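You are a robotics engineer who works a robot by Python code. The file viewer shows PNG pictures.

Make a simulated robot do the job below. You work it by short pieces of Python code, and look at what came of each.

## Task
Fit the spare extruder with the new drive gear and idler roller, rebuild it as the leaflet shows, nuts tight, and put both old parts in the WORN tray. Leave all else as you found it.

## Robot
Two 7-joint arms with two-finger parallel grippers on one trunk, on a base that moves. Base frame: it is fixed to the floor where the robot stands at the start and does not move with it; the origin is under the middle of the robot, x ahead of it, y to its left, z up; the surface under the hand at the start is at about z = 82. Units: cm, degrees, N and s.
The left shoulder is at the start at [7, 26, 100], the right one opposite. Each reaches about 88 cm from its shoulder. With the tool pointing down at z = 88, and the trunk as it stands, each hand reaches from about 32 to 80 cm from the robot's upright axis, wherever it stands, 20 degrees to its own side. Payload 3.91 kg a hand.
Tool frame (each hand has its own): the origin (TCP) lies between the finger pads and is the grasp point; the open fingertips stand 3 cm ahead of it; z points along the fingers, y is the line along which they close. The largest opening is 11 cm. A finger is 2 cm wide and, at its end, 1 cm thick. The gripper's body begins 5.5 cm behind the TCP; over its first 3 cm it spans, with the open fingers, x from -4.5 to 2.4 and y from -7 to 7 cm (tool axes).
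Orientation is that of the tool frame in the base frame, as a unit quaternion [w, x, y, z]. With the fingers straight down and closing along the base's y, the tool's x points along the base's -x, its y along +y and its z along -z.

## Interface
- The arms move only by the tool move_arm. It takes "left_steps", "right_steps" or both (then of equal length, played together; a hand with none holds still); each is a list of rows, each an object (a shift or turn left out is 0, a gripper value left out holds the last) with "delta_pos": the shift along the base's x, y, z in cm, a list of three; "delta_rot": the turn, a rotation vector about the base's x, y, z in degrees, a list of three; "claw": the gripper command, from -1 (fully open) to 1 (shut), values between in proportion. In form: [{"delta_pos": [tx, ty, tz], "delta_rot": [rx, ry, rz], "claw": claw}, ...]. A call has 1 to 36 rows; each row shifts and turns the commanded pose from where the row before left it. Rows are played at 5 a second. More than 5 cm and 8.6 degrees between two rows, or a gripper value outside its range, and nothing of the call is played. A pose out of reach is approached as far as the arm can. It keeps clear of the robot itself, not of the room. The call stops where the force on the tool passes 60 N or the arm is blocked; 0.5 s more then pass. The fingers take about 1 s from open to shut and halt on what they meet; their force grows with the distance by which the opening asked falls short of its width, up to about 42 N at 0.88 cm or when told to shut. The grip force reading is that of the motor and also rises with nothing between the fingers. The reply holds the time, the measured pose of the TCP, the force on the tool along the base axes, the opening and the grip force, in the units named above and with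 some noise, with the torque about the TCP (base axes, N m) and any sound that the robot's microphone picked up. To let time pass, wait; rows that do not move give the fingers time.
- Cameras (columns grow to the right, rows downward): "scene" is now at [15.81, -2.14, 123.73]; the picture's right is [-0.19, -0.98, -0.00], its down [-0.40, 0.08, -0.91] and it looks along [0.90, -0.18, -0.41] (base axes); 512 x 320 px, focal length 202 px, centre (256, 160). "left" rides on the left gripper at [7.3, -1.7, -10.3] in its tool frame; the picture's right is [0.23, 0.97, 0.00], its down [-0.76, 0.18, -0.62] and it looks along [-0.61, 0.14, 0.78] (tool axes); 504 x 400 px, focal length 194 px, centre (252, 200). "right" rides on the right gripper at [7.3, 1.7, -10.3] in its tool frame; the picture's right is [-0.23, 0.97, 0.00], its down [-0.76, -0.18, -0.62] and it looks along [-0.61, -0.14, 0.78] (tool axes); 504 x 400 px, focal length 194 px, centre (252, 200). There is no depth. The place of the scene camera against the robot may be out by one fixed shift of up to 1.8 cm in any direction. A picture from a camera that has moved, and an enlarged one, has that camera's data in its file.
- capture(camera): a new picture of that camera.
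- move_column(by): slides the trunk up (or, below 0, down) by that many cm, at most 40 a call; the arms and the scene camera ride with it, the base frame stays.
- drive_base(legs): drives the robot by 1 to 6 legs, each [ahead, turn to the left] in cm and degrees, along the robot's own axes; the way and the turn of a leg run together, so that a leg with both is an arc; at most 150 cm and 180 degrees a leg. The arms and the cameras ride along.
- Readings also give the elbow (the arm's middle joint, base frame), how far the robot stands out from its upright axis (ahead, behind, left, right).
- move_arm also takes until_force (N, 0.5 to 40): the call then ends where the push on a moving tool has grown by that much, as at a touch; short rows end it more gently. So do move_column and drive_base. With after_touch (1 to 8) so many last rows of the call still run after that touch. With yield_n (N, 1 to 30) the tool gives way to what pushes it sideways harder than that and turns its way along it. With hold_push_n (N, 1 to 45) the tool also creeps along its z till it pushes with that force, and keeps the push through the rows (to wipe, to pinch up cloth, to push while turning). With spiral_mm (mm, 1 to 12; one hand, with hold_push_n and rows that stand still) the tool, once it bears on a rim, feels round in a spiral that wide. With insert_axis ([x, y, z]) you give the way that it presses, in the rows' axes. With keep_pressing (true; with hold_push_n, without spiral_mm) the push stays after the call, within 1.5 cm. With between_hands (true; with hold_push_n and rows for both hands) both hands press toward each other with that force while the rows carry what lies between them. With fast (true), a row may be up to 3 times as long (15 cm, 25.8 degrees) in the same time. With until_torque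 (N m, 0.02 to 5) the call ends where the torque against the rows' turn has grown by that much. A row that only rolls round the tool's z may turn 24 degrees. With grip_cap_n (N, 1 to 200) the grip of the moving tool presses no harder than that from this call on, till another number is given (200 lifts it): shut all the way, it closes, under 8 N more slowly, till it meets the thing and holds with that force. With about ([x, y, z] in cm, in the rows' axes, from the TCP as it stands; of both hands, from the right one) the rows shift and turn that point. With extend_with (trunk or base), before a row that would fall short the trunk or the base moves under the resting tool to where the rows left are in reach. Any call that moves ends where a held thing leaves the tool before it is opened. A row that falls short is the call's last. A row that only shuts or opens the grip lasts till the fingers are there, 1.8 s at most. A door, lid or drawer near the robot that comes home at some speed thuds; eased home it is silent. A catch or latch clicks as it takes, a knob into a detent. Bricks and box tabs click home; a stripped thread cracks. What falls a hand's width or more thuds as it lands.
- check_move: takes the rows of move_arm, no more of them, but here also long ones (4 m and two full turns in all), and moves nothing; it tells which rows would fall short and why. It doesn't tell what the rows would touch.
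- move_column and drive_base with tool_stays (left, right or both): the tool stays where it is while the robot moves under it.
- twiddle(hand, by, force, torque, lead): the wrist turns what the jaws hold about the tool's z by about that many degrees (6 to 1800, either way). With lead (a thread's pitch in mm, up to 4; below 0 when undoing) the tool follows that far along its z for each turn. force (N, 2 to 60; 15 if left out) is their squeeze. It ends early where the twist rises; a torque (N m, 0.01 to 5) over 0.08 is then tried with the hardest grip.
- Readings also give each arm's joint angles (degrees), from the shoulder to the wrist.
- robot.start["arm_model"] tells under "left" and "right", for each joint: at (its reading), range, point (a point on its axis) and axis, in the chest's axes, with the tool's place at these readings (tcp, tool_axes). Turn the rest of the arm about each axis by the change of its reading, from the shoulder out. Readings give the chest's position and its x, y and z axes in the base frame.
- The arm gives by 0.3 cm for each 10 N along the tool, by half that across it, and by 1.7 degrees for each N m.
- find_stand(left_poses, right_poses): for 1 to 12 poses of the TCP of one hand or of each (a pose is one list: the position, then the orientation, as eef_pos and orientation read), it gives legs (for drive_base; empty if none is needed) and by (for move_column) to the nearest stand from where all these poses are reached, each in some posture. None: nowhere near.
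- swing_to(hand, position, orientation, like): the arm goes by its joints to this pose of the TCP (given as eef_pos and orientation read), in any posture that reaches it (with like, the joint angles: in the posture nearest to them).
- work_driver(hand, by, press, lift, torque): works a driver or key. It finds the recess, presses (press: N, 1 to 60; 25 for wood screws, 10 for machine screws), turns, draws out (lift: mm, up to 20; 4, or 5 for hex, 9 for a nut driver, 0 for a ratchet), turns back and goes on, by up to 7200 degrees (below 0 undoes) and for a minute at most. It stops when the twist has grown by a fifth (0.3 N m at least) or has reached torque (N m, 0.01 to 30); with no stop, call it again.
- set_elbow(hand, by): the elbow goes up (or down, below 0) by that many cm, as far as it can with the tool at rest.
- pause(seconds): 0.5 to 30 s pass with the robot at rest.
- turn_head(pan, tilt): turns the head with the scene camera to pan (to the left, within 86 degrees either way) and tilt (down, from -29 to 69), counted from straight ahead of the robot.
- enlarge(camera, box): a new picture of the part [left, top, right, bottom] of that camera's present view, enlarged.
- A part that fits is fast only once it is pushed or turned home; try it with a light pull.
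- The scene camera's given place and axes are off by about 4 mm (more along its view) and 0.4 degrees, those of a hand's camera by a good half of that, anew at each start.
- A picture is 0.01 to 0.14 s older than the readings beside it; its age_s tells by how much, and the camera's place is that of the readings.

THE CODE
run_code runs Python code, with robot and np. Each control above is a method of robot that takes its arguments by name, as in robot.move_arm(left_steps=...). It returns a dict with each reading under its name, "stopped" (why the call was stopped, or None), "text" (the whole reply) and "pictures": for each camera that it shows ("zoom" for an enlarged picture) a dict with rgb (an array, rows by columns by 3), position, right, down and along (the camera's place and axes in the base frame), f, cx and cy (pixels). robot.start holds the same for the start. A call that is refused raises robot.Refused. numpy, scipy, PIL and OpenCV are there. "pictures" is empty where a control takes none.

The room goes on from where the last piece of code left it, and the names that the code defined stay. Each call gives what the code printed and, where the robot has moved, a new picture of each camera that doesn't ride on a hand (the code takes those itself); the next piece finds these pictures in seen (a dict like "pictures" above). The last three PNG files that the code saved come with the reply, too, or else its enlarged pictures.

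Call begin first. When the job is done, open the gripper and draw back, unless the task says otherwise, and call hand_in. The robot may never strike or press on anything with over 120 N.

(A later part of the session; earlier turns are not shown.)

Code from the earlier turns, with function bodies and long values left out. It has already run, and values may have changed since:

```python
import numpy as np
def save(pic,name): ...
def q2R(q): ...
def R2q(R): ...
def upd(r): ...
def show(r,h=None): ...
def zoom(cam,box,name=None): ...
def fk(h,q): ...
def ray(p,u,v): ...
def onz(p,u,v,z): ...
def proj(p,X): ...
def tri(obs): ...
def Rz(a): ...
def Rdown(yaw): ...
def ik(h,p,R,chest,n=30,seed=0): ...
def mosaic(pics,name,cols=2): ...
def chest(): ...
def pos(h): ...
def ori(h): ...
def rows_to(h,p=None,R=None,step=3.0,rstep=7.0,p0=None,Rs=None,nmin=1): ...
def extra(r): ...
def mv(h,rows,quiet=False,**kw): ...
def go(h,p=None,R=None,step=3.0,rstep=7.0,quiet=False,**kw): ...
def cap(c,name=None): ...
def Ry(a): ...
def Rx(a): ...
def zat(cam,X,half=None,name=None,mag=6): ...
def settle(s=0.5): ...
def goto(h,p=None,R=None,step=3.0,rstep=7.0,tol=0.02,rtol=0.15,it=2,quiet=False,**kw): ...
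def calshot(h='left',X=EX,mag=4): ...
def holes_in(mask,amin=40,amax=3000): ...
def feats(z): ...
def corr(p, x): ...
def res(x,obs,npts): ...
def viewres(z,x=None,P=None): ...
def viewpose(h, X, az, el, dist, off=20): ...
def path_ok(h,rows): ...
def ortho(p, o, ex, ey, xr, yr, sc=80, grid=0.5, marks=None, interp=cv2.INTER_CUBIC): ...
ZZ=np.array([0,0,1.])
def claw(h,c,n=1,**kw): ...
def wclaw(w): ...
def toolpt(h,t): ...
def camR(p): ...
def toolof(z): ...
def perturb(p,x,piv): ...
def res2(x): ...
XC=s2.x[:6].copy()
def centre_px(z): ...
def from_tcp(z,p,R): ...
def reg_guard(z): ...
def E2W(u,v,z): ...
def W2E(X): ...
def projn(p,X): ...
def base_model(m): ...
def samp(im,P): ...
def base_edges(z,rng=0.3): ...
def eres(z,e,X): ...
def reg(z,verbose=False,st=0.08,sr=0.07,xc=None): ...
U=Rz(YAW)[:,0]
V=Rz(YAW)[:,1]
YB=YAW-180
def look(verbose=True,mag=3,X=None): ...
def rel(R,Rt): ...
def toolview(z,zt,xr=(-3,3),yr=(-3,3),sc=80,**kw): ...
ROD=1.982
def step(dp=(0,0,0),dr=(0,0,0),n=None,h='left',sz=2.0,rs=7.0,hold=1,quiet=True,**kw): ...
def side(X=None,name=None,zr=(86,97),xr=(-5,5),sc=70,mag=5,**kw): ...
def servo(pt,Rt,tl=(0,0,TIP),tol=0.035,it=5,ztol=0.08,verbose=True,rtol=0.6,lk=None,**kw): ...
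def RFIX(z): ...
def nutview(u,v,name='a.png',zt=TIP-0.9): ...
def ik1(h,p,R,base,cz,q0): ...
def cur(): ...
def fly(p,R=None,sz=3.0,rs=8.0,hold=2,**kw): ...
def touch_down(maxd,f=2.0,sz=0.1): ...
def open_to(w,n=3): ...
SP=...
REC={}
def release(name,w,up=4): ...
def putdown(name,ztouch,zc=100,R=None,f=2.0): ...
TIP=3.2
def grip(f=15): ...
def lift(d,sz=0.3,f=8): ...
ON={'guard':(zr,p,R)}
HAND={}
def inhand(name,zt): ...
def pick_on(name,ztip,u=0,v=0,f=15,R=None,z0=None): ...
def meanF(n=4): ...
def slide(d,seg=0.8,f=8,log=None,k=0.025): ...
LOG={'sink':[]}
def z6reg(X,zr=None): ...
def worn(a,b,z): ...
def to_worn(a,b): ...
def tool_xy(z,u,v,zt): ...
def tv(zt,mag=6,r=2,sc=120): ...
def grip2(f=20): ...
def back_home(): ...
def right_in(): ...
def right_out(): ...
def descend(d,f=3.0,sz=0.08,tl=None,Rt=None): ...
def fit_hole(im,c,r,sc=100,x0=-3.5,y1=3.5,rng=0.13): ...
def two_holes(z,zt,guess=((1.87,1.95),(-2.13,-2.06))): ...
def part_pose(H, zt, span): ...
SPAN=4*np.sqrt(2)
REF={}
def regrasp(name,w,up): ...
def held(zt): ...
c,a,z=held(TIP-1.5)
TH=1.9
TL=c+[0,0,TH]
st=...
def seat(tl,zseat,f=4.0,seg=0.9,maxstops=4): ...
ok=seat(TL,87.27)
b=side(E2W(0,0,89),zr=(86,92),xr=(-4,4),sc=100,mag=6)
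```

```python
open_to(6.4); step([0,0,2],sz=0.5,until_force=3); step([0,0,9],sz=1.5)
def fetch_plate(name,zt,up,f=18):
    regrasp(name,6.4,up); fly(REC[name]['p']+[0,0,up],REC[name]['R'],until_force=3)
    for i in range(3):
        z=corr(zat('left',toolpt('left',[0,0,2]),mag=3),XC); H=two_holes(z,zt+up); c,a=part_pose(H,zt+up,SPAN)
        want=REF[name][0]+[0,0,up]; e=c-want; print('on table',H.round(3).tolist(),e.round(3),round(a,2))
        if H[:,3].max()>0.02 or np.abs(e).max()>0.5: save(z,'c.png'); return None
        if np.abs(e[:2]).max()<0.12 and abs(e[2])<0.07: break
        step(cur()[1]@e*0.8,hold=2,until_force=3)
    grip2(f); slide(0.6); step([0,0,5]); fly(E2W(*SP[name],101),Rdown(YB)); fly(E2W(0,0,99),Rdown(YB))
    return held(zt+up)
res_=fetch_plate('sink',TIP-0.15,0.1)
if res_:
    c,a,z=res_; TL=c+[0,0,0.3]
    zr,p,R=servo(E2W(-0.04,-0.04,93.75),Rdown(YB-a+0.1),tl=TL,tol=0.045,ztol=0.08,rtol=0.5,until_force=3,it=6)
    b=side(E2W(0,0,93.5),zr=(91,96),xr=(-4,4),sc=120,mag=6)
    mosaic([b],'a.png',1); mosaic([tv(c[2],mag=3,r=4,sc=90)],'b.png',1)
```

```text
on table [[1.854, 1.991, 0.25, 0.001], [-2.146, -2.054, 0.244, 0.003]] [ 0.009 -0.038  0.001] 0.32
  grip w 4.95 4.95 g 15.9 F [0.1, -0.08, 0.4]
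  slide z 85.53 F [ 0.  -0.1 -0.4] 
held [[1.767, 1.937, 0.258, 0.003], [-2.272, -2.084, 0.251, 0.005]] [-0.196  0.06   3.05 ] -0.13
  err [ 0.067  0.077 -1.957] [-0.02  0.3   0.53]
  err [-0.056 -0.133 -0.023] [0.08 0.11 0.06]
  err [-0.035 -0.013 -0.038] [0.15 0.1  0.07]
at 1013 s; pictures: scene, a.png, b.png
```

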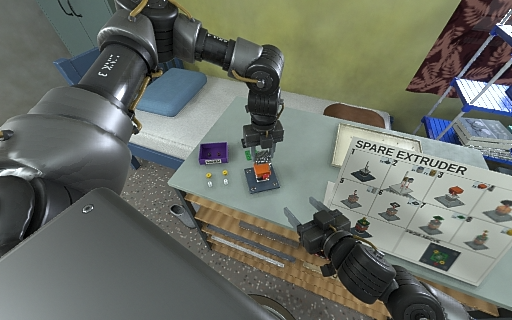

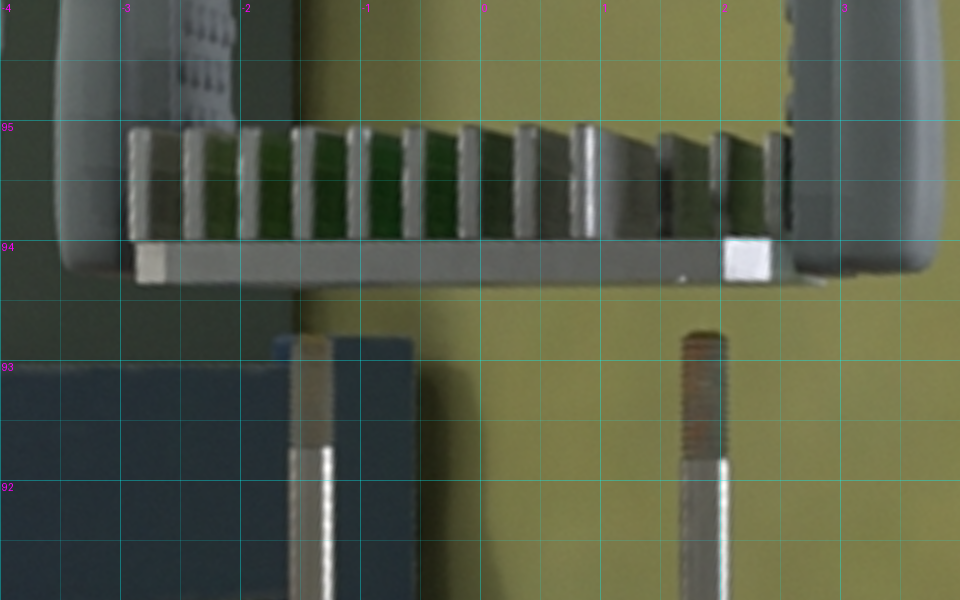

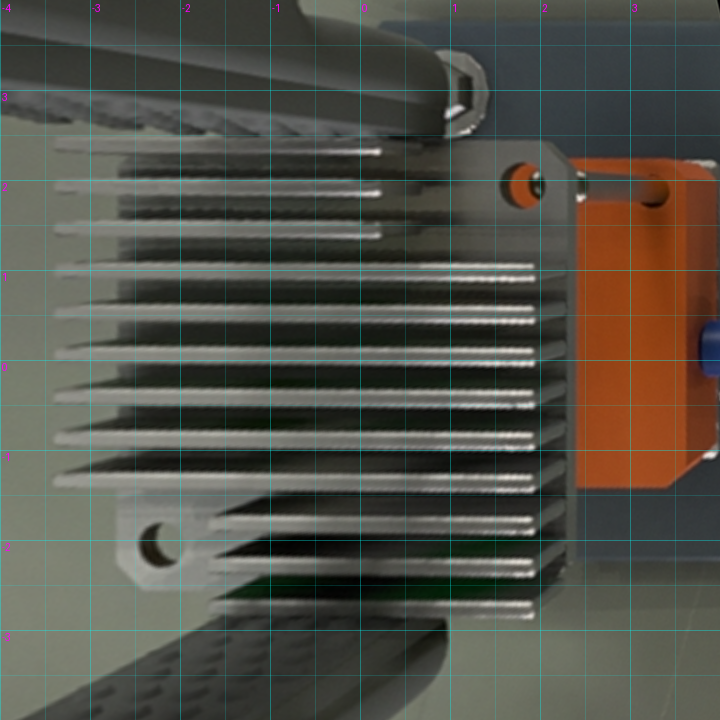

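```python
st,pt,F=descend(1.0,tl=TL)
if st: st,pt,F=descend(0.6,tl=TL)
if pt[2]<93.05:
    ok=seat(TL,89.2); print(ok)
b=side(E2W(0,0,91),zr=(87,95),xr=(-4,4),sc=100,mag=6)
mosaic([b],'a.png',1)
```

```text
desc stop False pt [-0.091 -0.107 92.732] F [ 0.3  0.8 -0.4] w 4.95
  desc stop False pt [-0.048 -0.085 91.981] F [-0.5  0.1 -0.4] w 4.95
  desc stop False pt [-0.041 -0.089 91.071] F [-0.6  0.2 -0.5] w 4.95
  desc stop False pt [-0.048 -0.083 90.189] F [-0.6  0.5 -0.3] w 4.95
  desc stop False pt [-0.042 -0.079 89.292] F [ 0.2  0.  -0.3] w 4.95
  > stopped in row 6 (left hand): the force on the tool changed by as much as was asked; the commanded pose now lies on the row's line, as far along as the tool got
  desc stop True pt [-0.031 -0.073 89.161] F [-0.1  0.5  0.7] w 4.95
True
at 1033 s; pictures: scene, a.png
```

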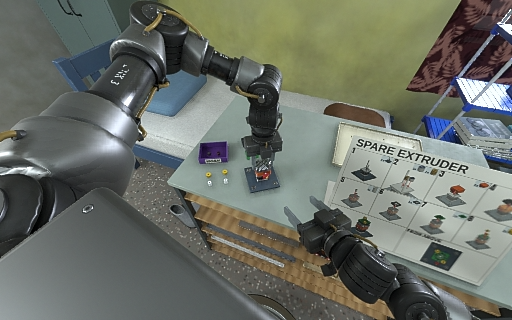

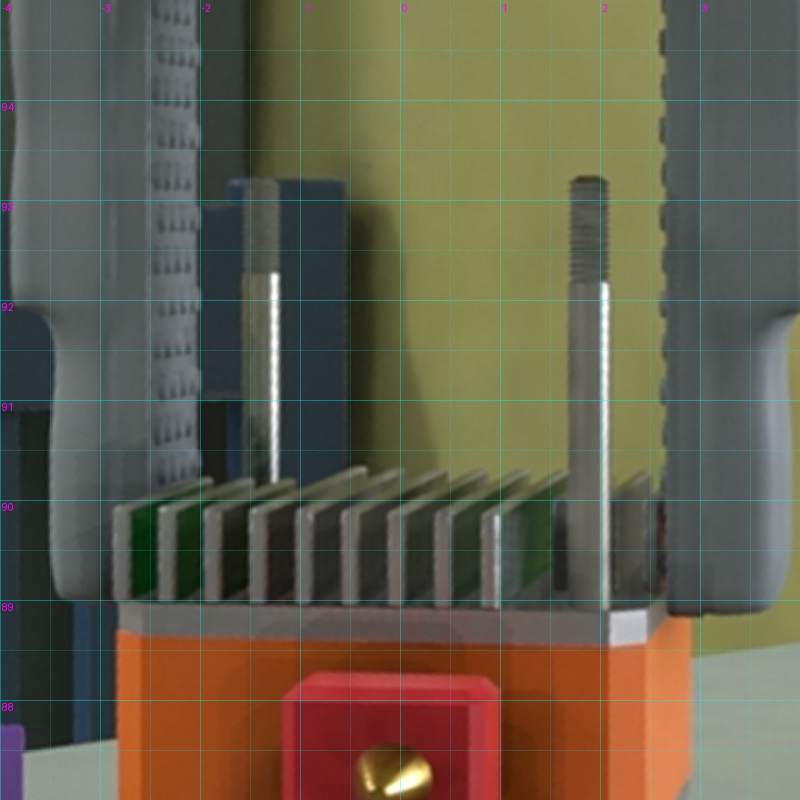

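```python
open_to(6.4); step([0,0,2],sz=0.5,until_force=3); step([0,0,7],sz=1.5)
def one_hole(z,zt,r,guess=(-0.05,-0.04)):
    im=toolview(z,zt,xr=(-3.5,3.5),yr=(-3.5,3.5),sc=100,grid=0); return fit_hole(im,guess,r,rng=0.15)
for nm in ['spB','spA']:
    print(nm,one_hole(HAND[nm][0],TIP-0.78,0.27).round(3),one_hole(corr(REC[nm]['z'],XC),TIP-0.78,0.27).round(3),W2E(ON[nm][1]+ON[nm][2][:,2]*TIP).round(3))
def fetch_small(name,w,up,zt):
    regrasp(name,w,up); fly(REC[name]['p']+[0,0,up],REC[name]['R'],until_force=3)
    z=corr(zat('left',toolpt('left',[0,0,zt]),mag=6),XC); 
    return z,toolview(z,zt,xr=(-2,2),yr=(-2,2),sc=120)
z,im=fetch_small('spB',2.6,0.15,TIP-0.63); mosaic([im],'a.png',1)
```

```text
spB [ 0.051 -0.052  0.294  0.004] [ 0.035 -0.052  0.281  0.009] [ 1.943  1.986 90.502]
spA [-0.007 -0.056  0.281  0.008] [-0.012 -0.06   0.281  0.007] [-2.    -1.993 90.507]
at 1047 s; pictures: scene, a.png
```

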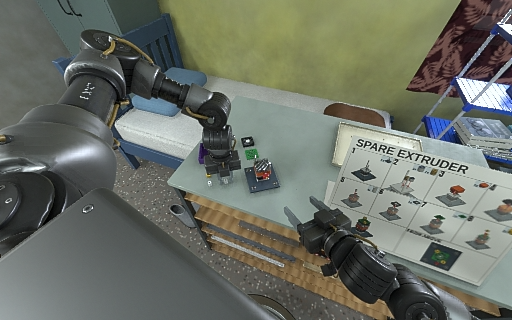

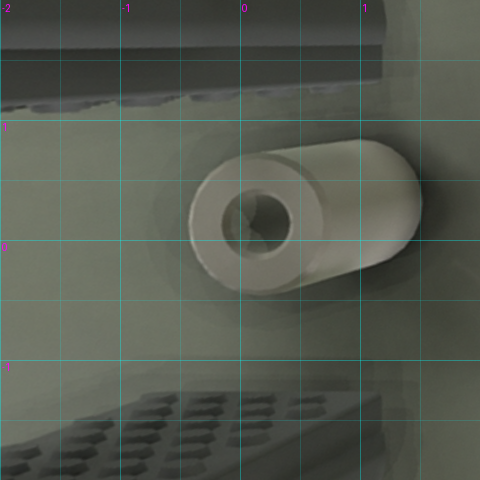

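```python
def centre_small(zt,r,guess,want=(0.0,-0.04),tol=0.07):
    for i in range(4):
        z=corr(zat('left',toolpt('left',[0,0,zt]),mag=6),XC); h=one_hole(z,zt,r,guess); print('  hole',h.round(3))
        e=h[:2]-want
        if h[3]>0.02: return False
        if abs(e[1])<tol and abs(e[0])<0.15: return True
        step(cur()[1]@np.array([e[0],-e[1],0])*0.75,hold=2); guess=np.array(want)+e*0.25
    return True
def held_small(zt,r):
    z=corr(zat('left',toolpt('left',[0,0,zt]),mag=6),XC); h=one_hole(z,zt,r,(0,-0.04)); print('  held hole',h.round(3)); return h
if centre_small(TIP-0.63,0.28,(0.13,0.13)):
    grip2(12); slide(0.6); step([0,0,5]); fly(E2W(*SP['spB'],101.5),Rdown(YB)); fly(E2W(ROD,ROD,100),Rdown(YB))
    h=held_small(TIP-0.63,0.28); TL=np.array([h[0]-0.02,-h[1],TIP-0.63+1.8])
    zr,p,R=servo(E2W(ROD,ROD-0.04,93.8),Rdown(YB),tl=TL,tol=0.045,ztol=0.08,rtol=0.5,until_force=3,it=6)
    b=side(E2W(ROD,ROD,93.5),zr=(92,96.5),xr=(-2,2),sc=130,mag=6)
    mosaic([b,tv(TL[2],r=2,sc=130)],'a.png')
```

```text
hole [0.127 0.131 0.282 0.003]
  hole [-0.017  0.027  0.281  0.006]
  grip w 1.07 1.07 g 8.3 F [-0.15, -0.03, 0.24]
  slide z 86.72 F [ 0.2 -0.  -0.2] 
  held hole [-0.03  -0.072  0.289  0.007]
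  err [ 0.057 -0.116 -1.849] [ 0.28 -0.18 -0.14]
  err [ 0.031 -0.032  0.008] [ 0.21 -0.24 -0.15]
at 1059 s; pictures: scene, a.png
```

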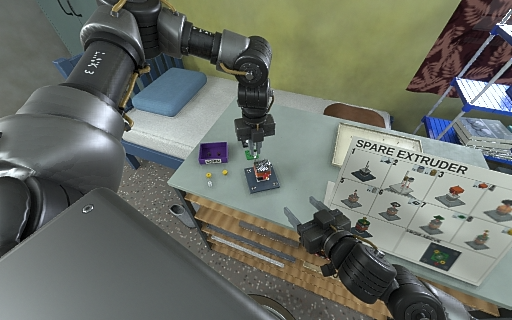

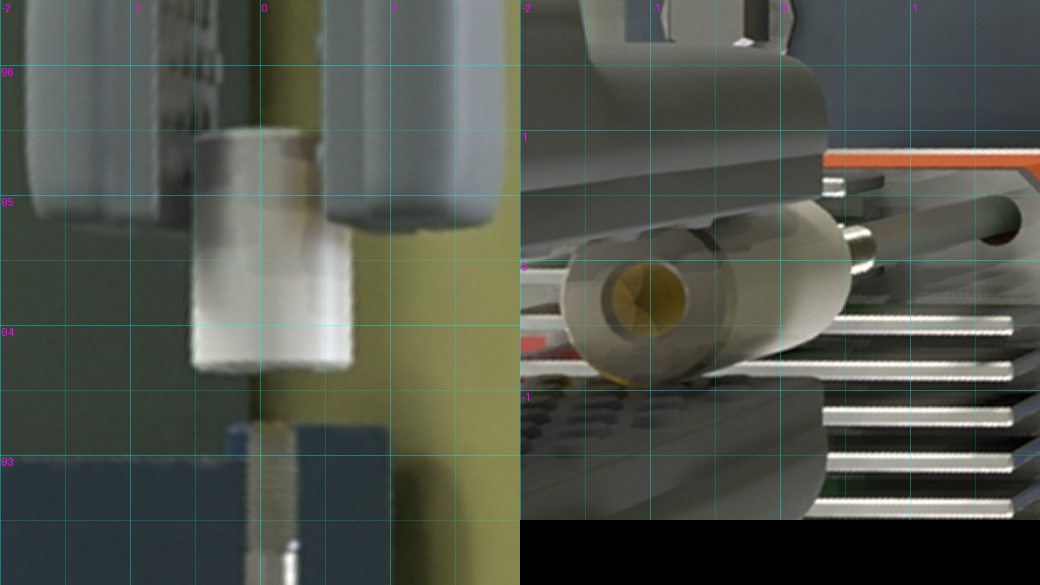

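```python
st,pt,F=descend(1.0,tl=TL)
if st: st,pt,F=descend(0.6,tl=TL)
ok=pt[2]<93.05 and seat(TL,89.48); print(ok)
b=side(E2W(ROD,ROD,91),zr=(88,94),xr=(-2.5,2.5),sc=100,mag=6)
if ok:
    open_to(2.4); step([0,0,2],sz=0.5,until_force=3); step([0,0,6],sz=1.5)
    z,im=fetch_small('spA',2.6,0.15,TIP-0.63); mosaic([b,im],'a.png')
else: mosaic([b],'a.png',1)
```

```text
desc stop False pt [ 1.956  1.966 92.823] F [-0.6 -0.1  0.1] w 1.07
  desc stop False pt [ 1.934  1.967 91.922] F [-0.5  0.  -0.2] w 1.07
  desc stop False pt [ 1.913  1.957 91.061] F [-0.8 -0.1  0. ] w 1.07
  desc stop False pt [ 1.921  1.969 90.286] F [-3.1 -0.5  1. ] w 1.07
  desc stop False pt [ 1.876  1.958 89.358] F [ 1.1 -0.2  2.8] w 1.07
  > stopped in row 4 (left hand): the force on the tool changed by as much as was asked; the commanded pose now lies on the row's line, as far along as the tool got
  desc stop True pt [ 1.908  1.971 89.339] F [-0.2 -0.   0.8] w 1.07
True
at 1090 s; pictures: scene, a.png
```

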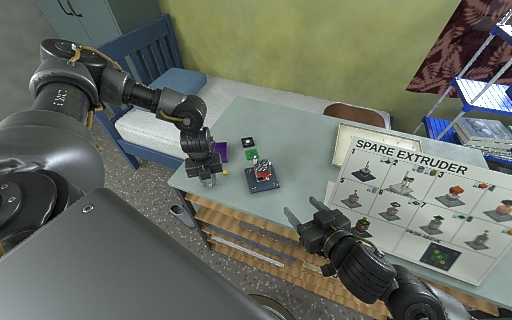

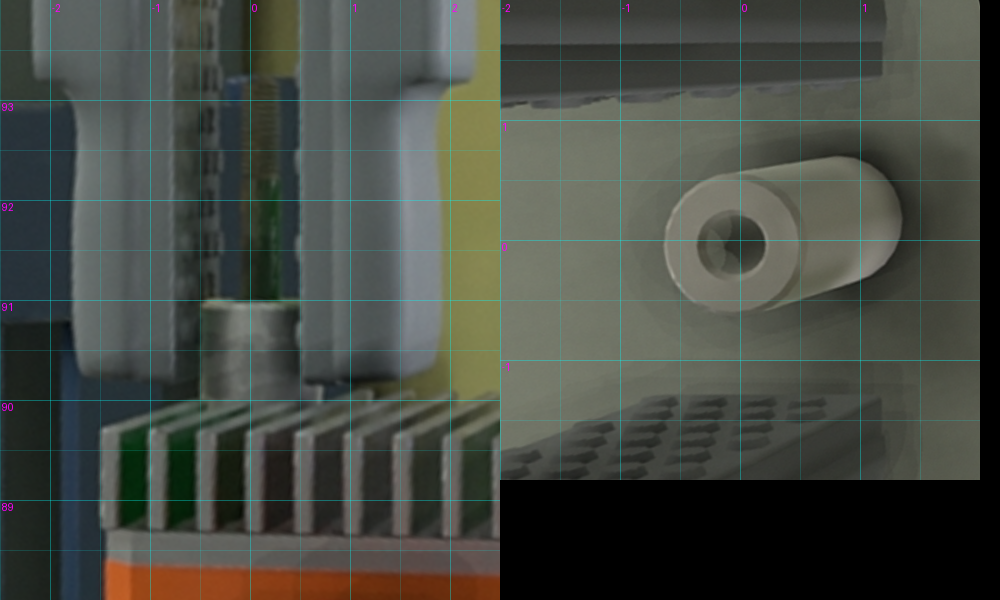

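```python
if centre_small(TIP-0.63,0.28,(-0.07,-0.04)):
    grip2(12); slide(0.6); step([0,0,5]); fly(E2W(*SP['spA'],101.5),Rdown(YB)); fly(E2W(-ROD,-ROD,100),Rdown(YB))
    h=held_small(TIP-0.63,0.28); TL=np.array([h[0]+0.02,-h[1],TIP-0.68+1.8])
    zr,p,R=servo(E2W(-ROD-0.02,-ROD-0.04,93.8),Rdown(YB),tl=TL,tol=0.045,ztol=0.08,rtol=0.5,until_force=3,it=6)
    b=side(E2W(-ROD,-ROD,93.5),zr=(92,96.5),xr=(-2,2),sc=130,mag=6)
    mosaic([b,tv(TL[2],r=2,sc=130)],'a.png')
```

```text
hole [-0.078 -0.042  0.282  0.005]
  grip w 1.14 1.08 g 17.3 F [0.01, -0.09, 0.03]
  slide z 86.65 F [0.2 0.1 0.1] 
  held hole [-0.097 -0.071  0.285  0.005]
  err [-0.029 -0.057 -2.122] [ 0.03 -0.02  0.43]
  err [-0.021 -0.03   0.053] [0.13 0.06 0.46]
at 1102 s; pictures: scene, a.png
```

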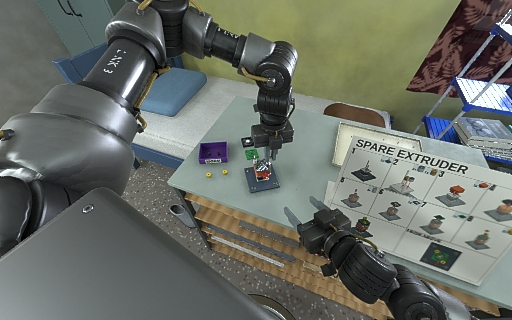

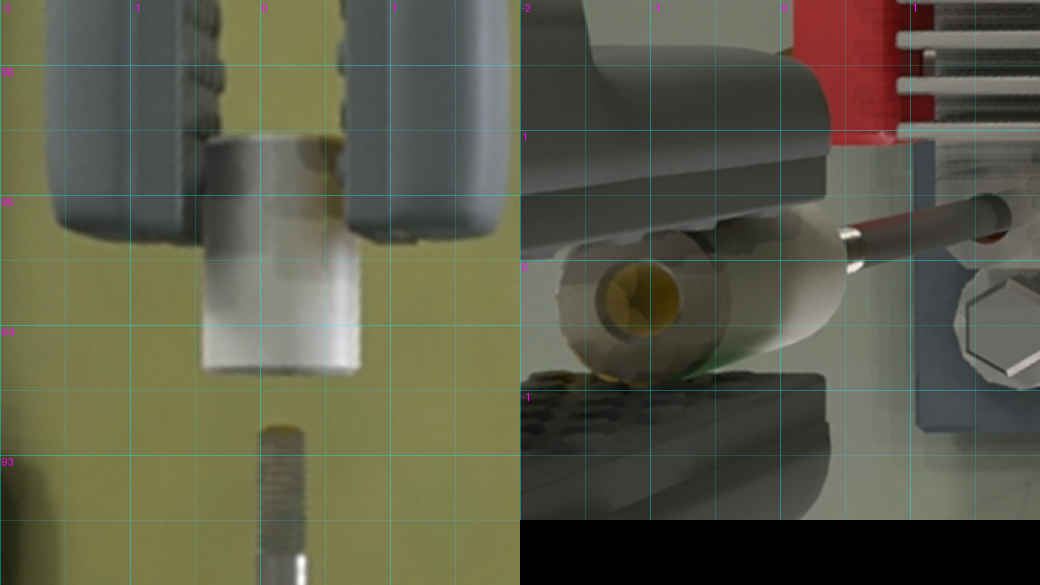

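```python
st,pt,F=descend(1.0,tl=TL)
if st: st,pt,F=descend(0.6,tl=TL)
ok=pt[2]<93.05 and seat(TL,89.4); print(ok)
if ok:
    open_to(2.4); step([0,0,2],sz=0.5,until_force=3); step([0,0,6],sz=1.5)
    res_=fetch_plate('fan',TIP-0.8,0.05)
    if res_:
        c,a,z=res_; TL=c+[0,0,1.0]
        zr,p,R=servo(E2W(-0.06,-0.04,93.75),Rdown(YB-a),tl=TL,tol=0.045,ztol=0.08,rtol=0.5,until_force=3,it=6)
        mosaic([tv(c[2],mag=3,r=4,sc=90)],'b.png',1)
b=side(E2W(0,0,92),zr=(88,96),xr=(-4,4),sc=120,mag=6)
mosaic([b],'a.png',1)
```

```text
> stopped in row 10 (left hand): the force on the tool changed by as much as was asked; the commanded pose now lies on the row's line, as far along as the tool got
  desc stop True pt [-2.025 -1.952 93.22 ] F [-0.3 -0.2  0.1] w 1.08
  > stopped in row 3 (left hand): the force on the tool changed by as much as was asked; the commanded pose now lies on the row's line, as far along as the tool got
  desc stop True pt [-1.963 -1.996 93.255] F [-0.9 -0.4  0.5] w 1.08
False
at 1108 s; pictures: scene, a.png
```

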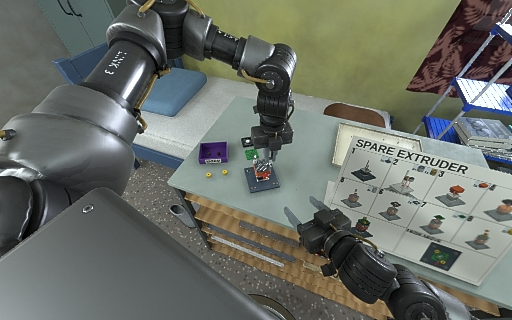

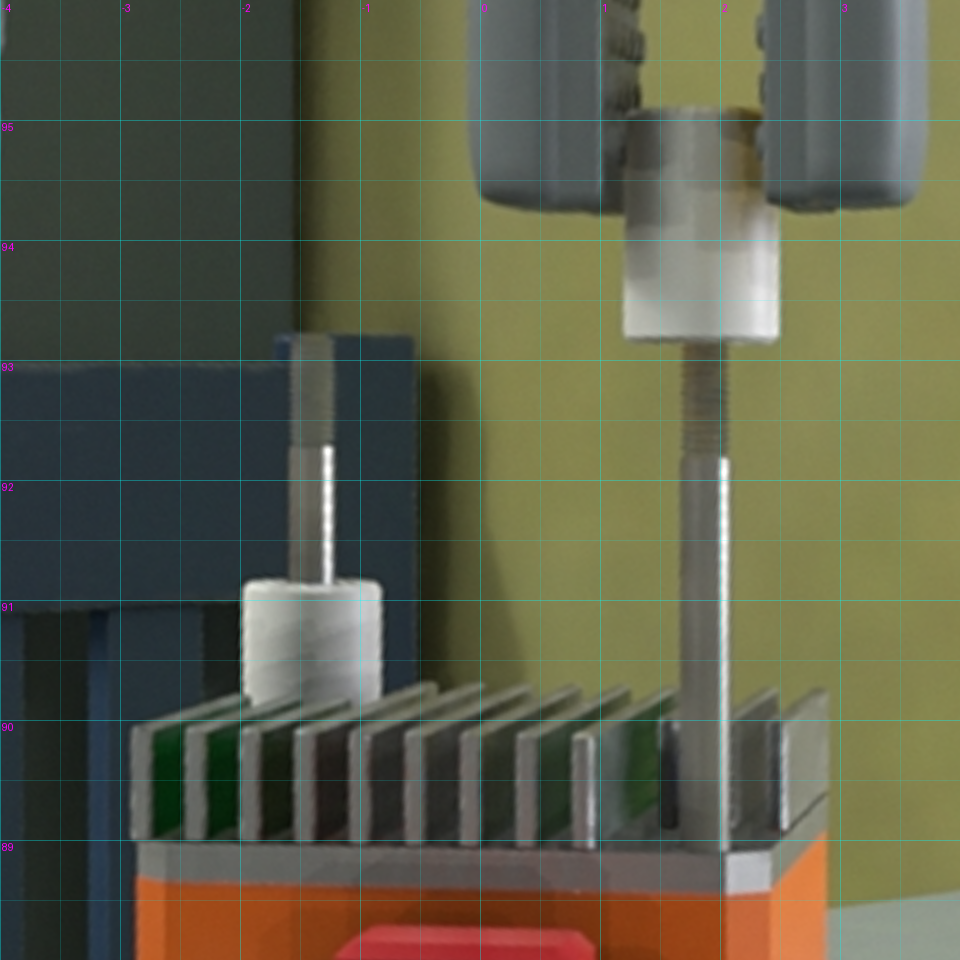

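```python
h=held_small(TIP-0.63,0.28)
step(-U*0.09-V*0.03+ZZ*0.05,hold=2); zr,p,R=look(False); print(W2E(p+R@TL).round(3))
st,pt,F=descend(0.7,tl=TL)
mosaic([side(E2W(-ROD,-ROD,93.5),zr=(91.5,96),xr=(-2,2),sc=130,mag=6),tv(TIP-0.63,r=2,sc=130)],'a.png')
```

```text
held hole [-0.098 -0.066  0.283  0.006]
[-2.031 -1.945 93.234]
  desc stop False pt [-2.024 -2.066 92.49 ] F [-0.3  0.3  0.1] w 1.08
at 1112 s; pictures: scene, a.png
```

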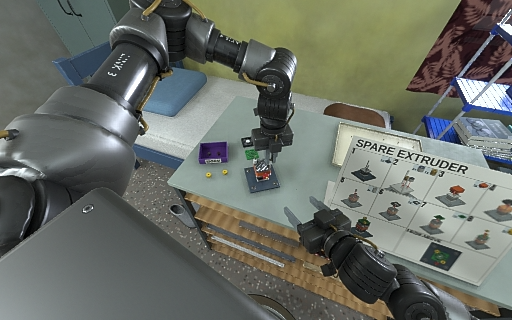

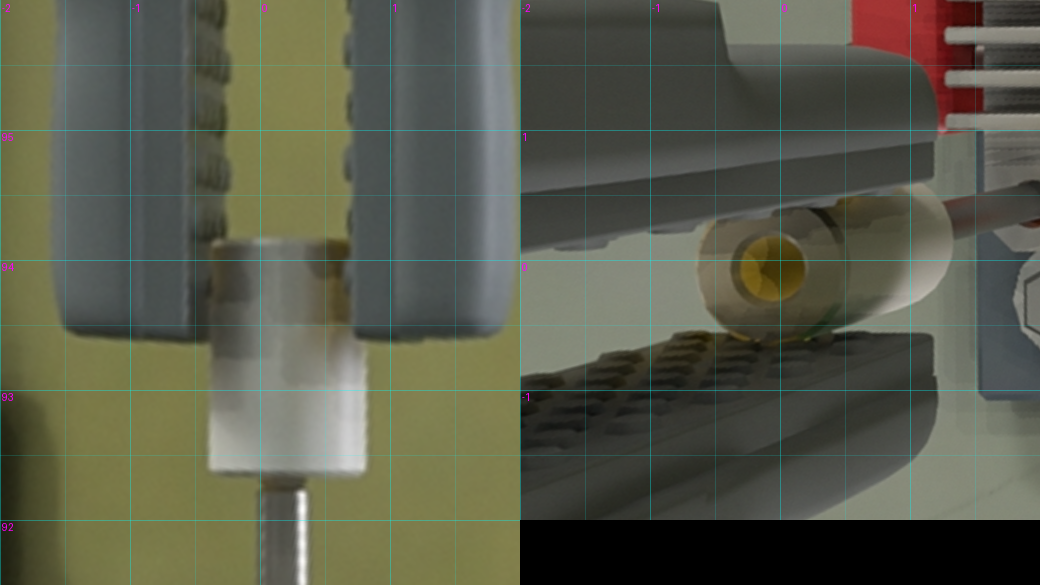

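```python
ok=seat(TL,89.35); print(ok)
if ok:
    open_to(2.4); step([0,0,2],sz=0.5,until_force=3); step([0,0,6],sz=1.5)
    res_=fetch_plate('fan',TIP-0.8,0.05)
    if res_:
        c,a,z=res_; TL=c+[0,0,1.0]
        zr,p,R=servo(E2W(-0.06,-0.04,93.75),Rdown(YB-a),tl=TL,tol=0.045,ztol=0.08,rtol=0.5,until_force=3,it=6)
        mosaic([tv(c[2],mag=3,r=4,sc=90)],'b.png',1)
b=side(E2W(0,0,92),zr=(88,96),xr=(-4,4),sc=120,mag=6)
mosaic([b],'a.png',1)
```

```text
desc stop False pt [-2.086 -1.973 91.635] F [ 0.4  0.  -0.1] w 1.08
  desc stop False pt [-2.028 -2.035 90.701] F [-0.4  0.4 -0. ] w 1.08
  desc stop False pt [-2.107 -1.978 89.857] F [0.3 0.1 0.2] w 1.08
  > stopped in row 10 (left hand): the force on the tool changed by as much as was asked; the commanded pose now lies on the row's line, as far along as the tool got
  desc stop True pt [-2.1   -2.003 89.352] F [-0.7  0.2  0.2] w 1.08
True
on table [[1.998, 1.897, 0.249, 0.002], [-2.018, -2.081, 0.243, 0.003]] [0.093 0.034 0.064] -0.27
  grip w 4.98 4.92 g 15.3 F [-0.06, -0.21, 0.09]
  slide z 85.95 F [ 0.1  0.1 -0.2] 
held [[1.913, 1.937, 0.252, 0.003], [-2.106, -2.054, 0.242, 0.004]] [-0.086  0.056  2.432] -0.2
  err [-0.193  0.061 -1.782] [-0.06  0.06  0.19]
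  err [ 0.016  0.016 -0.162] [-0.1   0.12  0.24]
  err [-0.009  0.019 -0.081] [-0.05  0.09  0.21]
  err [ 0.008  0.024 -0.066] [-0.05  0.09  0.2 ]
at 1151 s; pictures: scene, b.png, a.png
```

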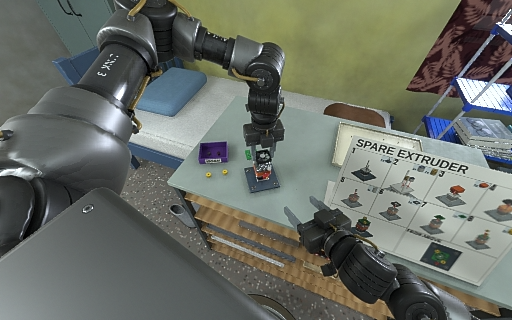

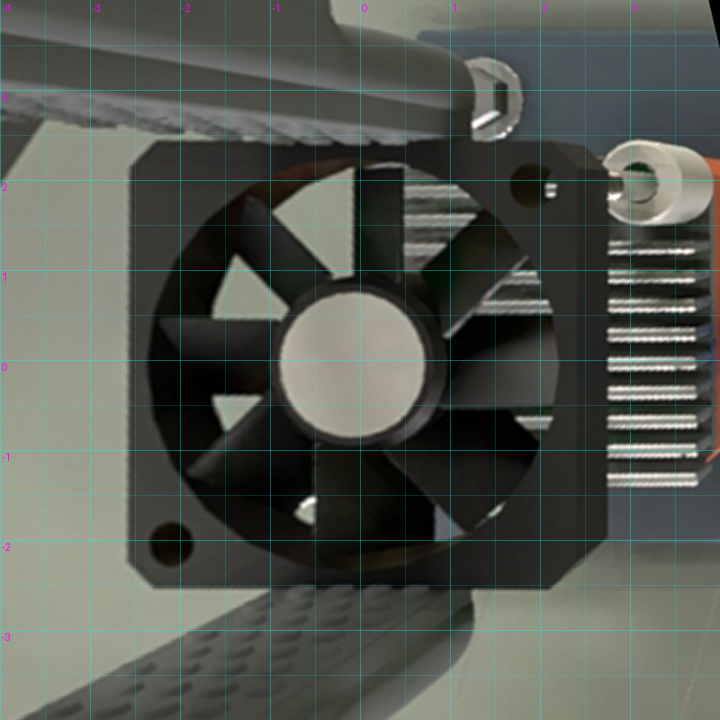

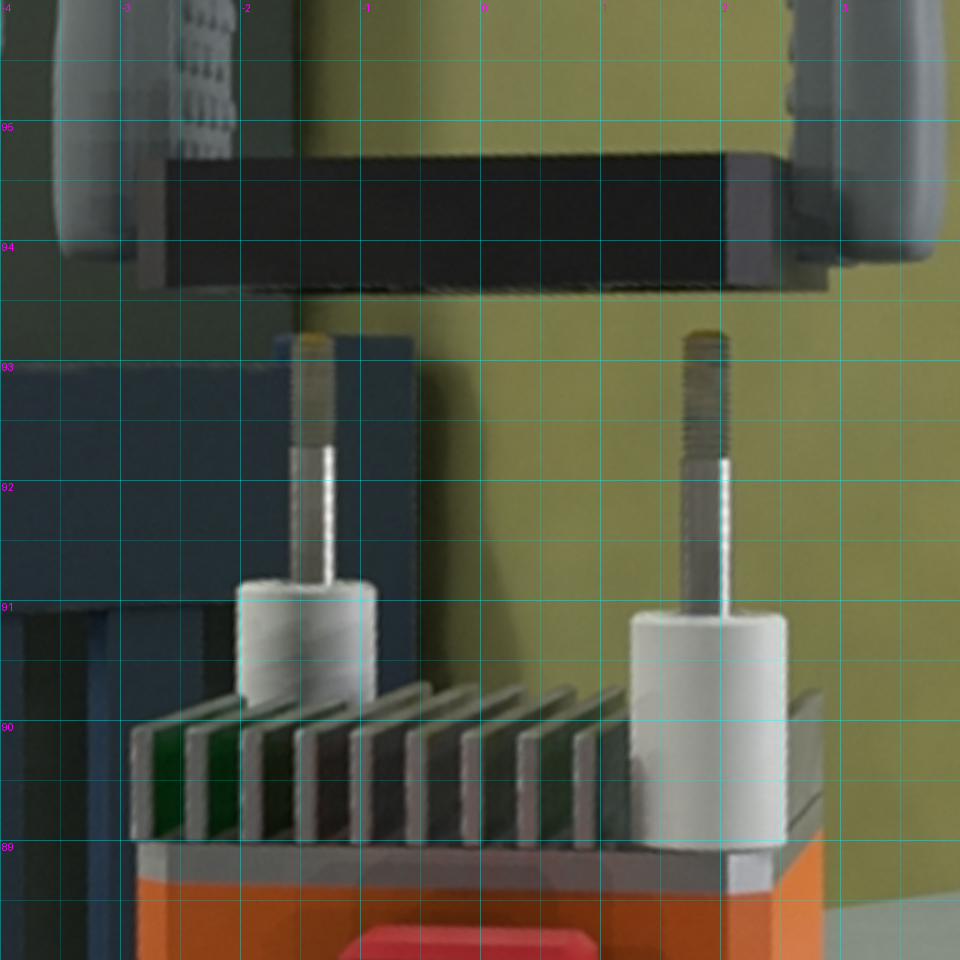

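```python
def enter(TL,zin=93.05):
    st,pt,F=descend(1.0,tl=TL)
    for i in range(2):
        if pt[2]<zin: return True
        lat=F[:2]/max(np.linalg.norm(F[:2]),1e-6)*0.06 if np.linalg.norm(F[:2])>0.5 else np.zeros(2)
        if st and lat.any(): step([lat[0],lat[1],0.03],hold=1)
        st,pt,F=descend(0.55,tl=TL)
    return pt[2]<zin
ok=enter(TL) and seat(TL,91.28); print(ok)
if ok:
    open_to(6.3); step([0,0,1.5],sz=0.5,until_force=3); step([0,0,5],sz=1.5)
    res_=fetch_plate('guard',TIP-0.36,0.08)
    if res_:
        c,a,z=res_; TL=c+[0,0,0.4]
        zr,p,R=servo(E2W(-0.07,-0.04,93.7),Rdown(YB-a),tl=TL,tol=0.045,ztol=0.08,rtol=0.5,until_force=3,it=6)
        mosaic([tv(c[2],mag=3,r=4,sc=90)],'b.png',1)
b=side(E2W(0,0,92),zr=(88,96),xr=(-4,4),sc=120,mag=6)
mosaic([b],'a.png',1)
```

```text
desc stop False pt [-0.073  0.001 92.757] F [ 0.1 -0.  -0.3] w 4.92
  desc stop False pt [-0.009 -0.034 91.91 ] F [ 0.1  0.1 -0.3] w 4.92
  > stopped in row 12 (left hand): the force on the tool changed by as much as was asked; the commanded pose now lies on the row's line, as far along as the tool got
  desc stop True pt [-0.063  0.031 91.288] F [-0.4 -0.3  0.3] w 4.92
True
on table [[1.785, 1.846, 0.247, 0.003], [-2.228, -2.158, 0.245, 0.004]] [-0.029  0.089 -0.077] -0.07
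on table [[1.794, 1.841, 0.248, 0.003], [-2.213, -2.157, 0.244, 0.003]] [-0.027  0.093 -0.059] -0.06
  grip w 4.98 4.93 g 15.2 F [-0.05, -0.13, 0.67]
  slide z 85.7 F [-0.2  0.2 -0.3] 
held [[1.846, 1.939, 0.25, 0.001], [-2.139, -2.051, 0.25, 0.005]] [-0.169  0.061  2.96 ] 0.03
  err [-0.061 -0.197 -2.071] [-0.2   0.16 -0.02]
  err [-0.005  0.013 -0.103] [-0.15  0.26  0.02]
  err [-0.037  0.086 -0.074] [-0.18  0.22 -0.02]
  err [ 0.003  0.03  -0.025] [-0.19  0.16 -0.  ]
at 1188 s; pictures: scene, b.png, a.png
```

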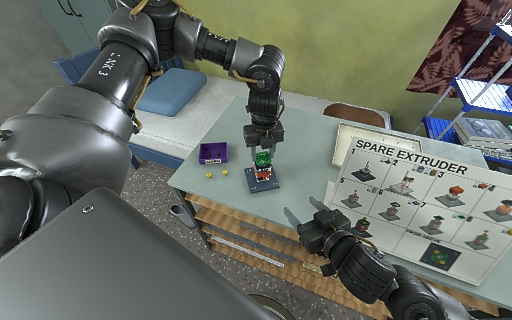

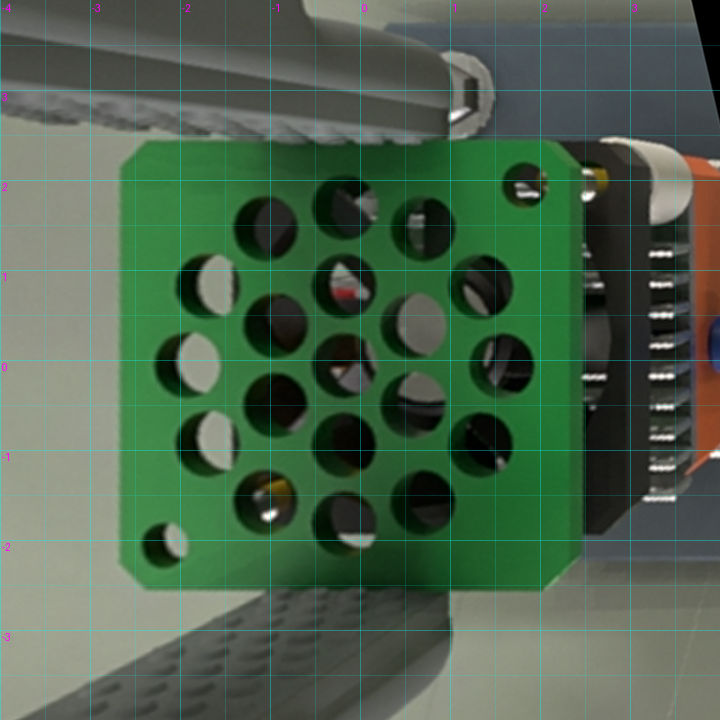

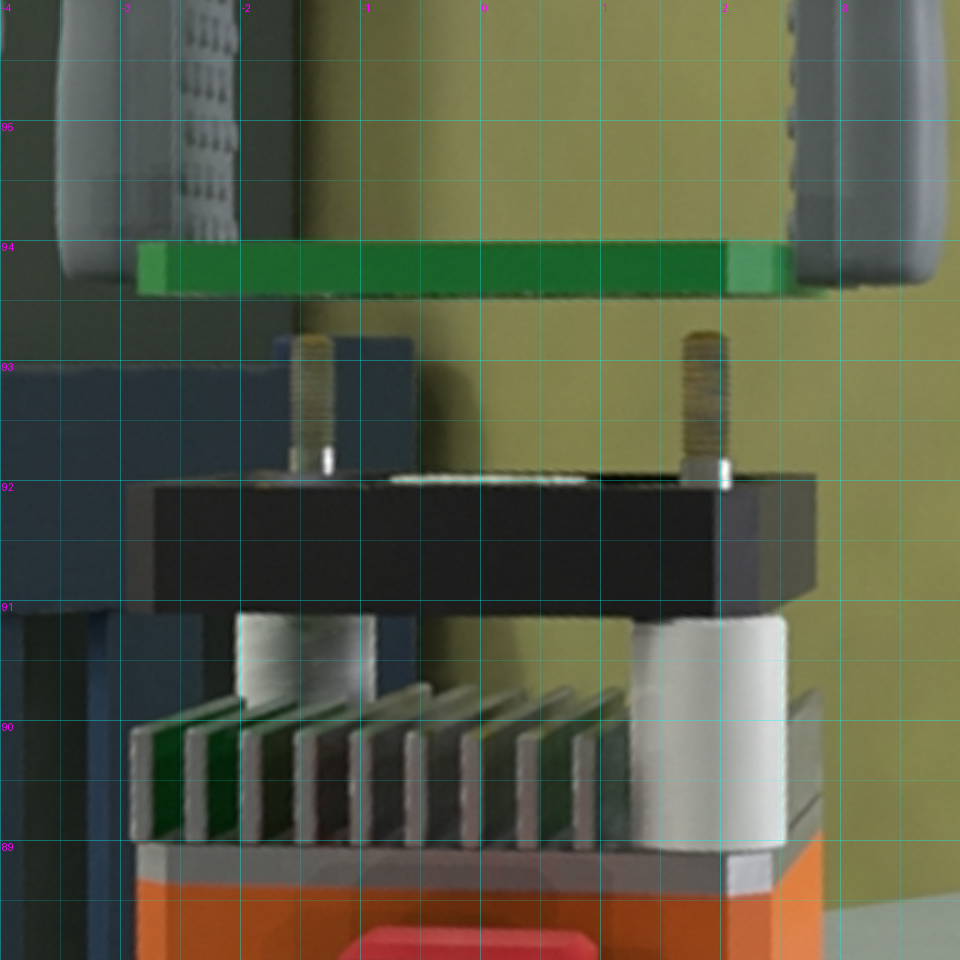

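```python
ok=enter(TL) and seat(TL,92.25); print(ok)
if ok:
    open_to(6.3); step([0,0,1.5],sz=0.5,until_force=3); step([0,0,4],sz=1.5)
    b=side(E2W(0,0,92),zr=(88,95),xr=(-4,4),sc=100,mag=6)
    z,im=fetch_small('nutB',3.2,0.0,TIP-0.9)
    mosaic([b,im],'a.png')
    for nm in ['nutA','nutB']: print(one_hole(corr(REC[nm]['z'],XC),TIP-0.9,0.23,(0,-0.03)).round(3))
```

```text
desc stop False pt [-0.042 -0.099 92.621] F [ 0.1  0.  -0.3] w 4.91
  > stopped in row 10 (left hand): the force on the tool changed by as much as was asked; the commanded pose now lies on the row's line, as far along as the tool got
  desc stop True pt [-0.097 -0.075 92.219] F [0.1 0.  0.9] w 4.91
True
[-0.045 -0.044  0.227  0.003]
[-0.073 -0.054  0.228  0.002]
at 1208 s; pictures: scene, a.png
```

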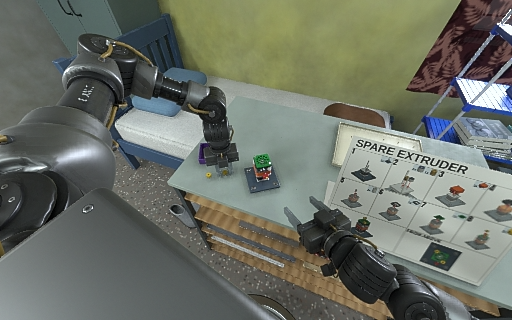

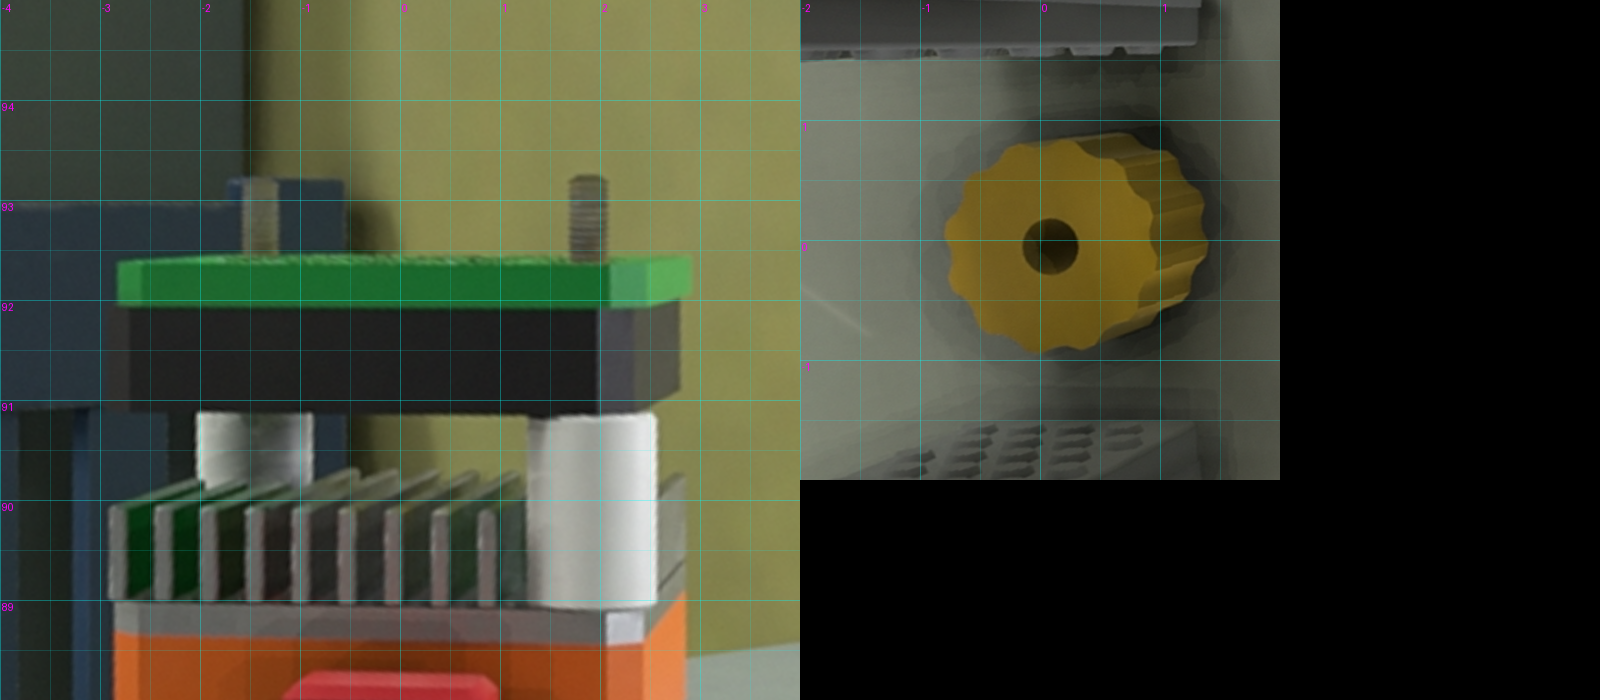

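```python
def centre_nut(guess):
    for i in range(5):
        z=corr(zat('left',toolpt('left',[0,0,TIP-0.9]),mag=6),XC); h=one_hole(z,TIP-0.9,0.23,guess); print('  hole',h.round(3))
        e=h[:2]-(-0.06,-0.045)
        if h[3]>0.02: return False
        if abs(e[1])<0.1 and abs(e[0])<0.06: return True
        step(cur()[1]@np.array([e[0],-e[1],0])*0.7,hold=2); guess=np.array((-0.06,-0.045))+e*0.3
    return True
def nut_over(name,u,v):
    grip2(20); slide(0.6); step([0,0,5]); fly(E2W(*SP[name],101),Rdown(YB)); fly(E2W(u,v,99.5),Rdown(YB))
    h=held_small(TIP-0.9,0.23); TL=np.array([h[0],-h[1],TIP-0.9+1.2])
    zr,p,R=servo(E2W(u-0.04,v-0.03,93.7),Rdown(YB),tl=TL,tol=0.04,ztol=0.08,rtol=0.45,until_force=3,it=7)
    mosaic([side(E2W(u,v,93.5),zr=(92,96),xr=(-2,2),sc=130,mag=6),tv(TIP-0.9,r=2,sc=130)],'a.png')
    return TL
if centre_nut((0.08,-0.05)): TL=nut_over('nutB',ROD,ROD)
```

```text
hole [ 0.088 -0.057  0.233  0.002]
  hole [-0.04  -0.041  0.232  0.002]
  grip w 1.71 1.65 g 19.3 F [-0.31, -0.13, 0.78]
  slide z 85.84 F [-0.   0.  -0.2] 
  held hole [-0.08  -0.048  0.233  0.002]
  err [-0.079 -0.002 -2.537] [-0.03  0.26 -0.05]
  err [0.029 0.006 0.084] [-0.    0.27 -0.05]
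  err [ 0.003  0.021 -0.052] [-0.02  0.21 -0.07]
at 1221 s; pictures: scene, a.png
```

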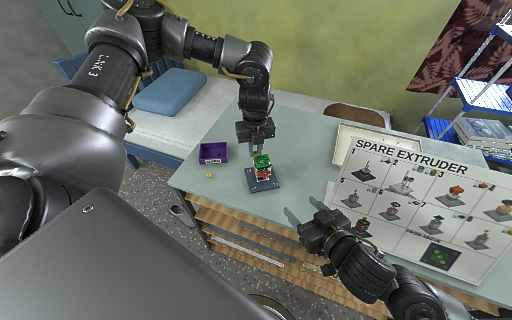

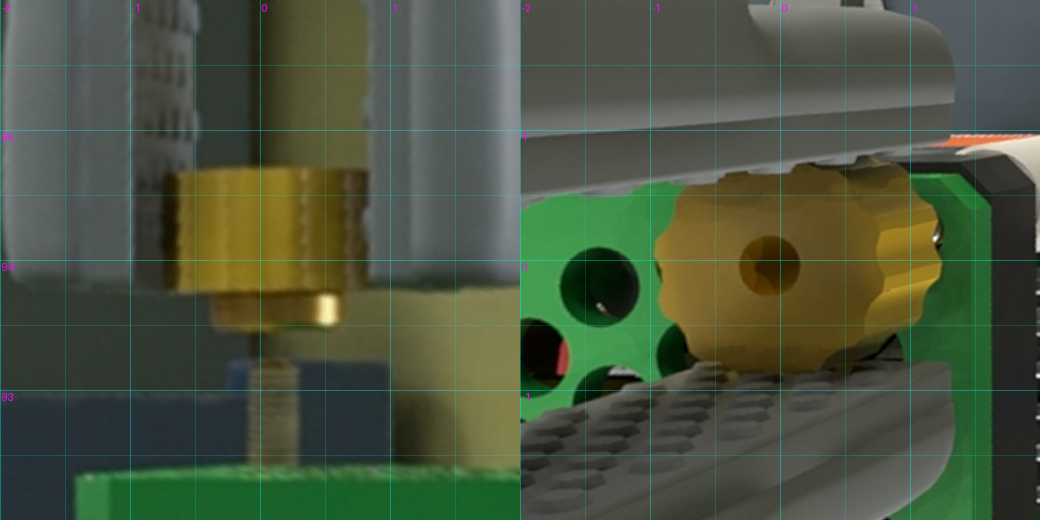

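```python
step(V*0.035,hold=2); zr,p,R=look(False); print(W2E(p+R@TL).round(3))
st,pt,F=descend(1.1,tl=TL)
if st and pt[2]>93.15: st,pt,F=descend(0.6,tl=TL)
def nv(u,v,name='a.png'):
    mosaic([side(E2W(u,v,93.5),zr=(92,96),xr=(-2,2),sc=130,mag=6),tv(TIP-0.9,r=2,sc=130)],name)
nv(ROD,ROD)
```

```text
[ 1.934  1.929 93.712]
  > stopped in row 12 (left hand): the force on the tool changed by as much as was asked; the commanded pose now lies on the row's line, as far along as the tool got
  desc stop True pt [ 1.968  2.007 92.918] F [0.9 0.8 0.5] w 1.65
at 1226 s; pictures: scene, a.png
```

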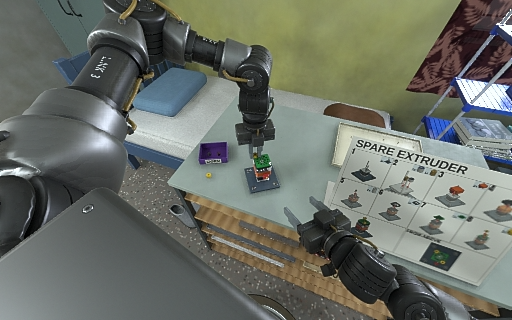

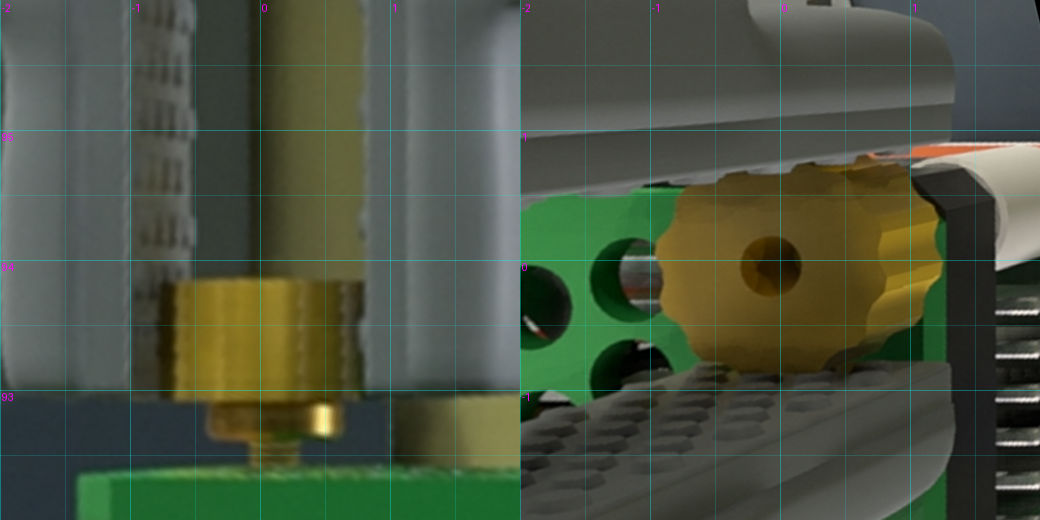

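```python
r=upd(robot.twiddle(hand='left',by=720,force=15,lead=0.7)); extra(r); show(r,'left')
nv(ROD,ROD)
```

```text
> fingers rolled: 720.0
  > strokes: 5
t 1262.5 stopped: None
left [60.32, 15.43, 96.31] [-0.001, -0.265, 0.964, -0.004] F [-0.2, -0.4, -0.7] T [0.0, 0.02, 0.01] w 2.69 g 0.0 J [90.5, 42.2, -96.0, 105.0, -83.9, -0.9, -162.1]
at 1263 s; pictures: scene, a.png
```

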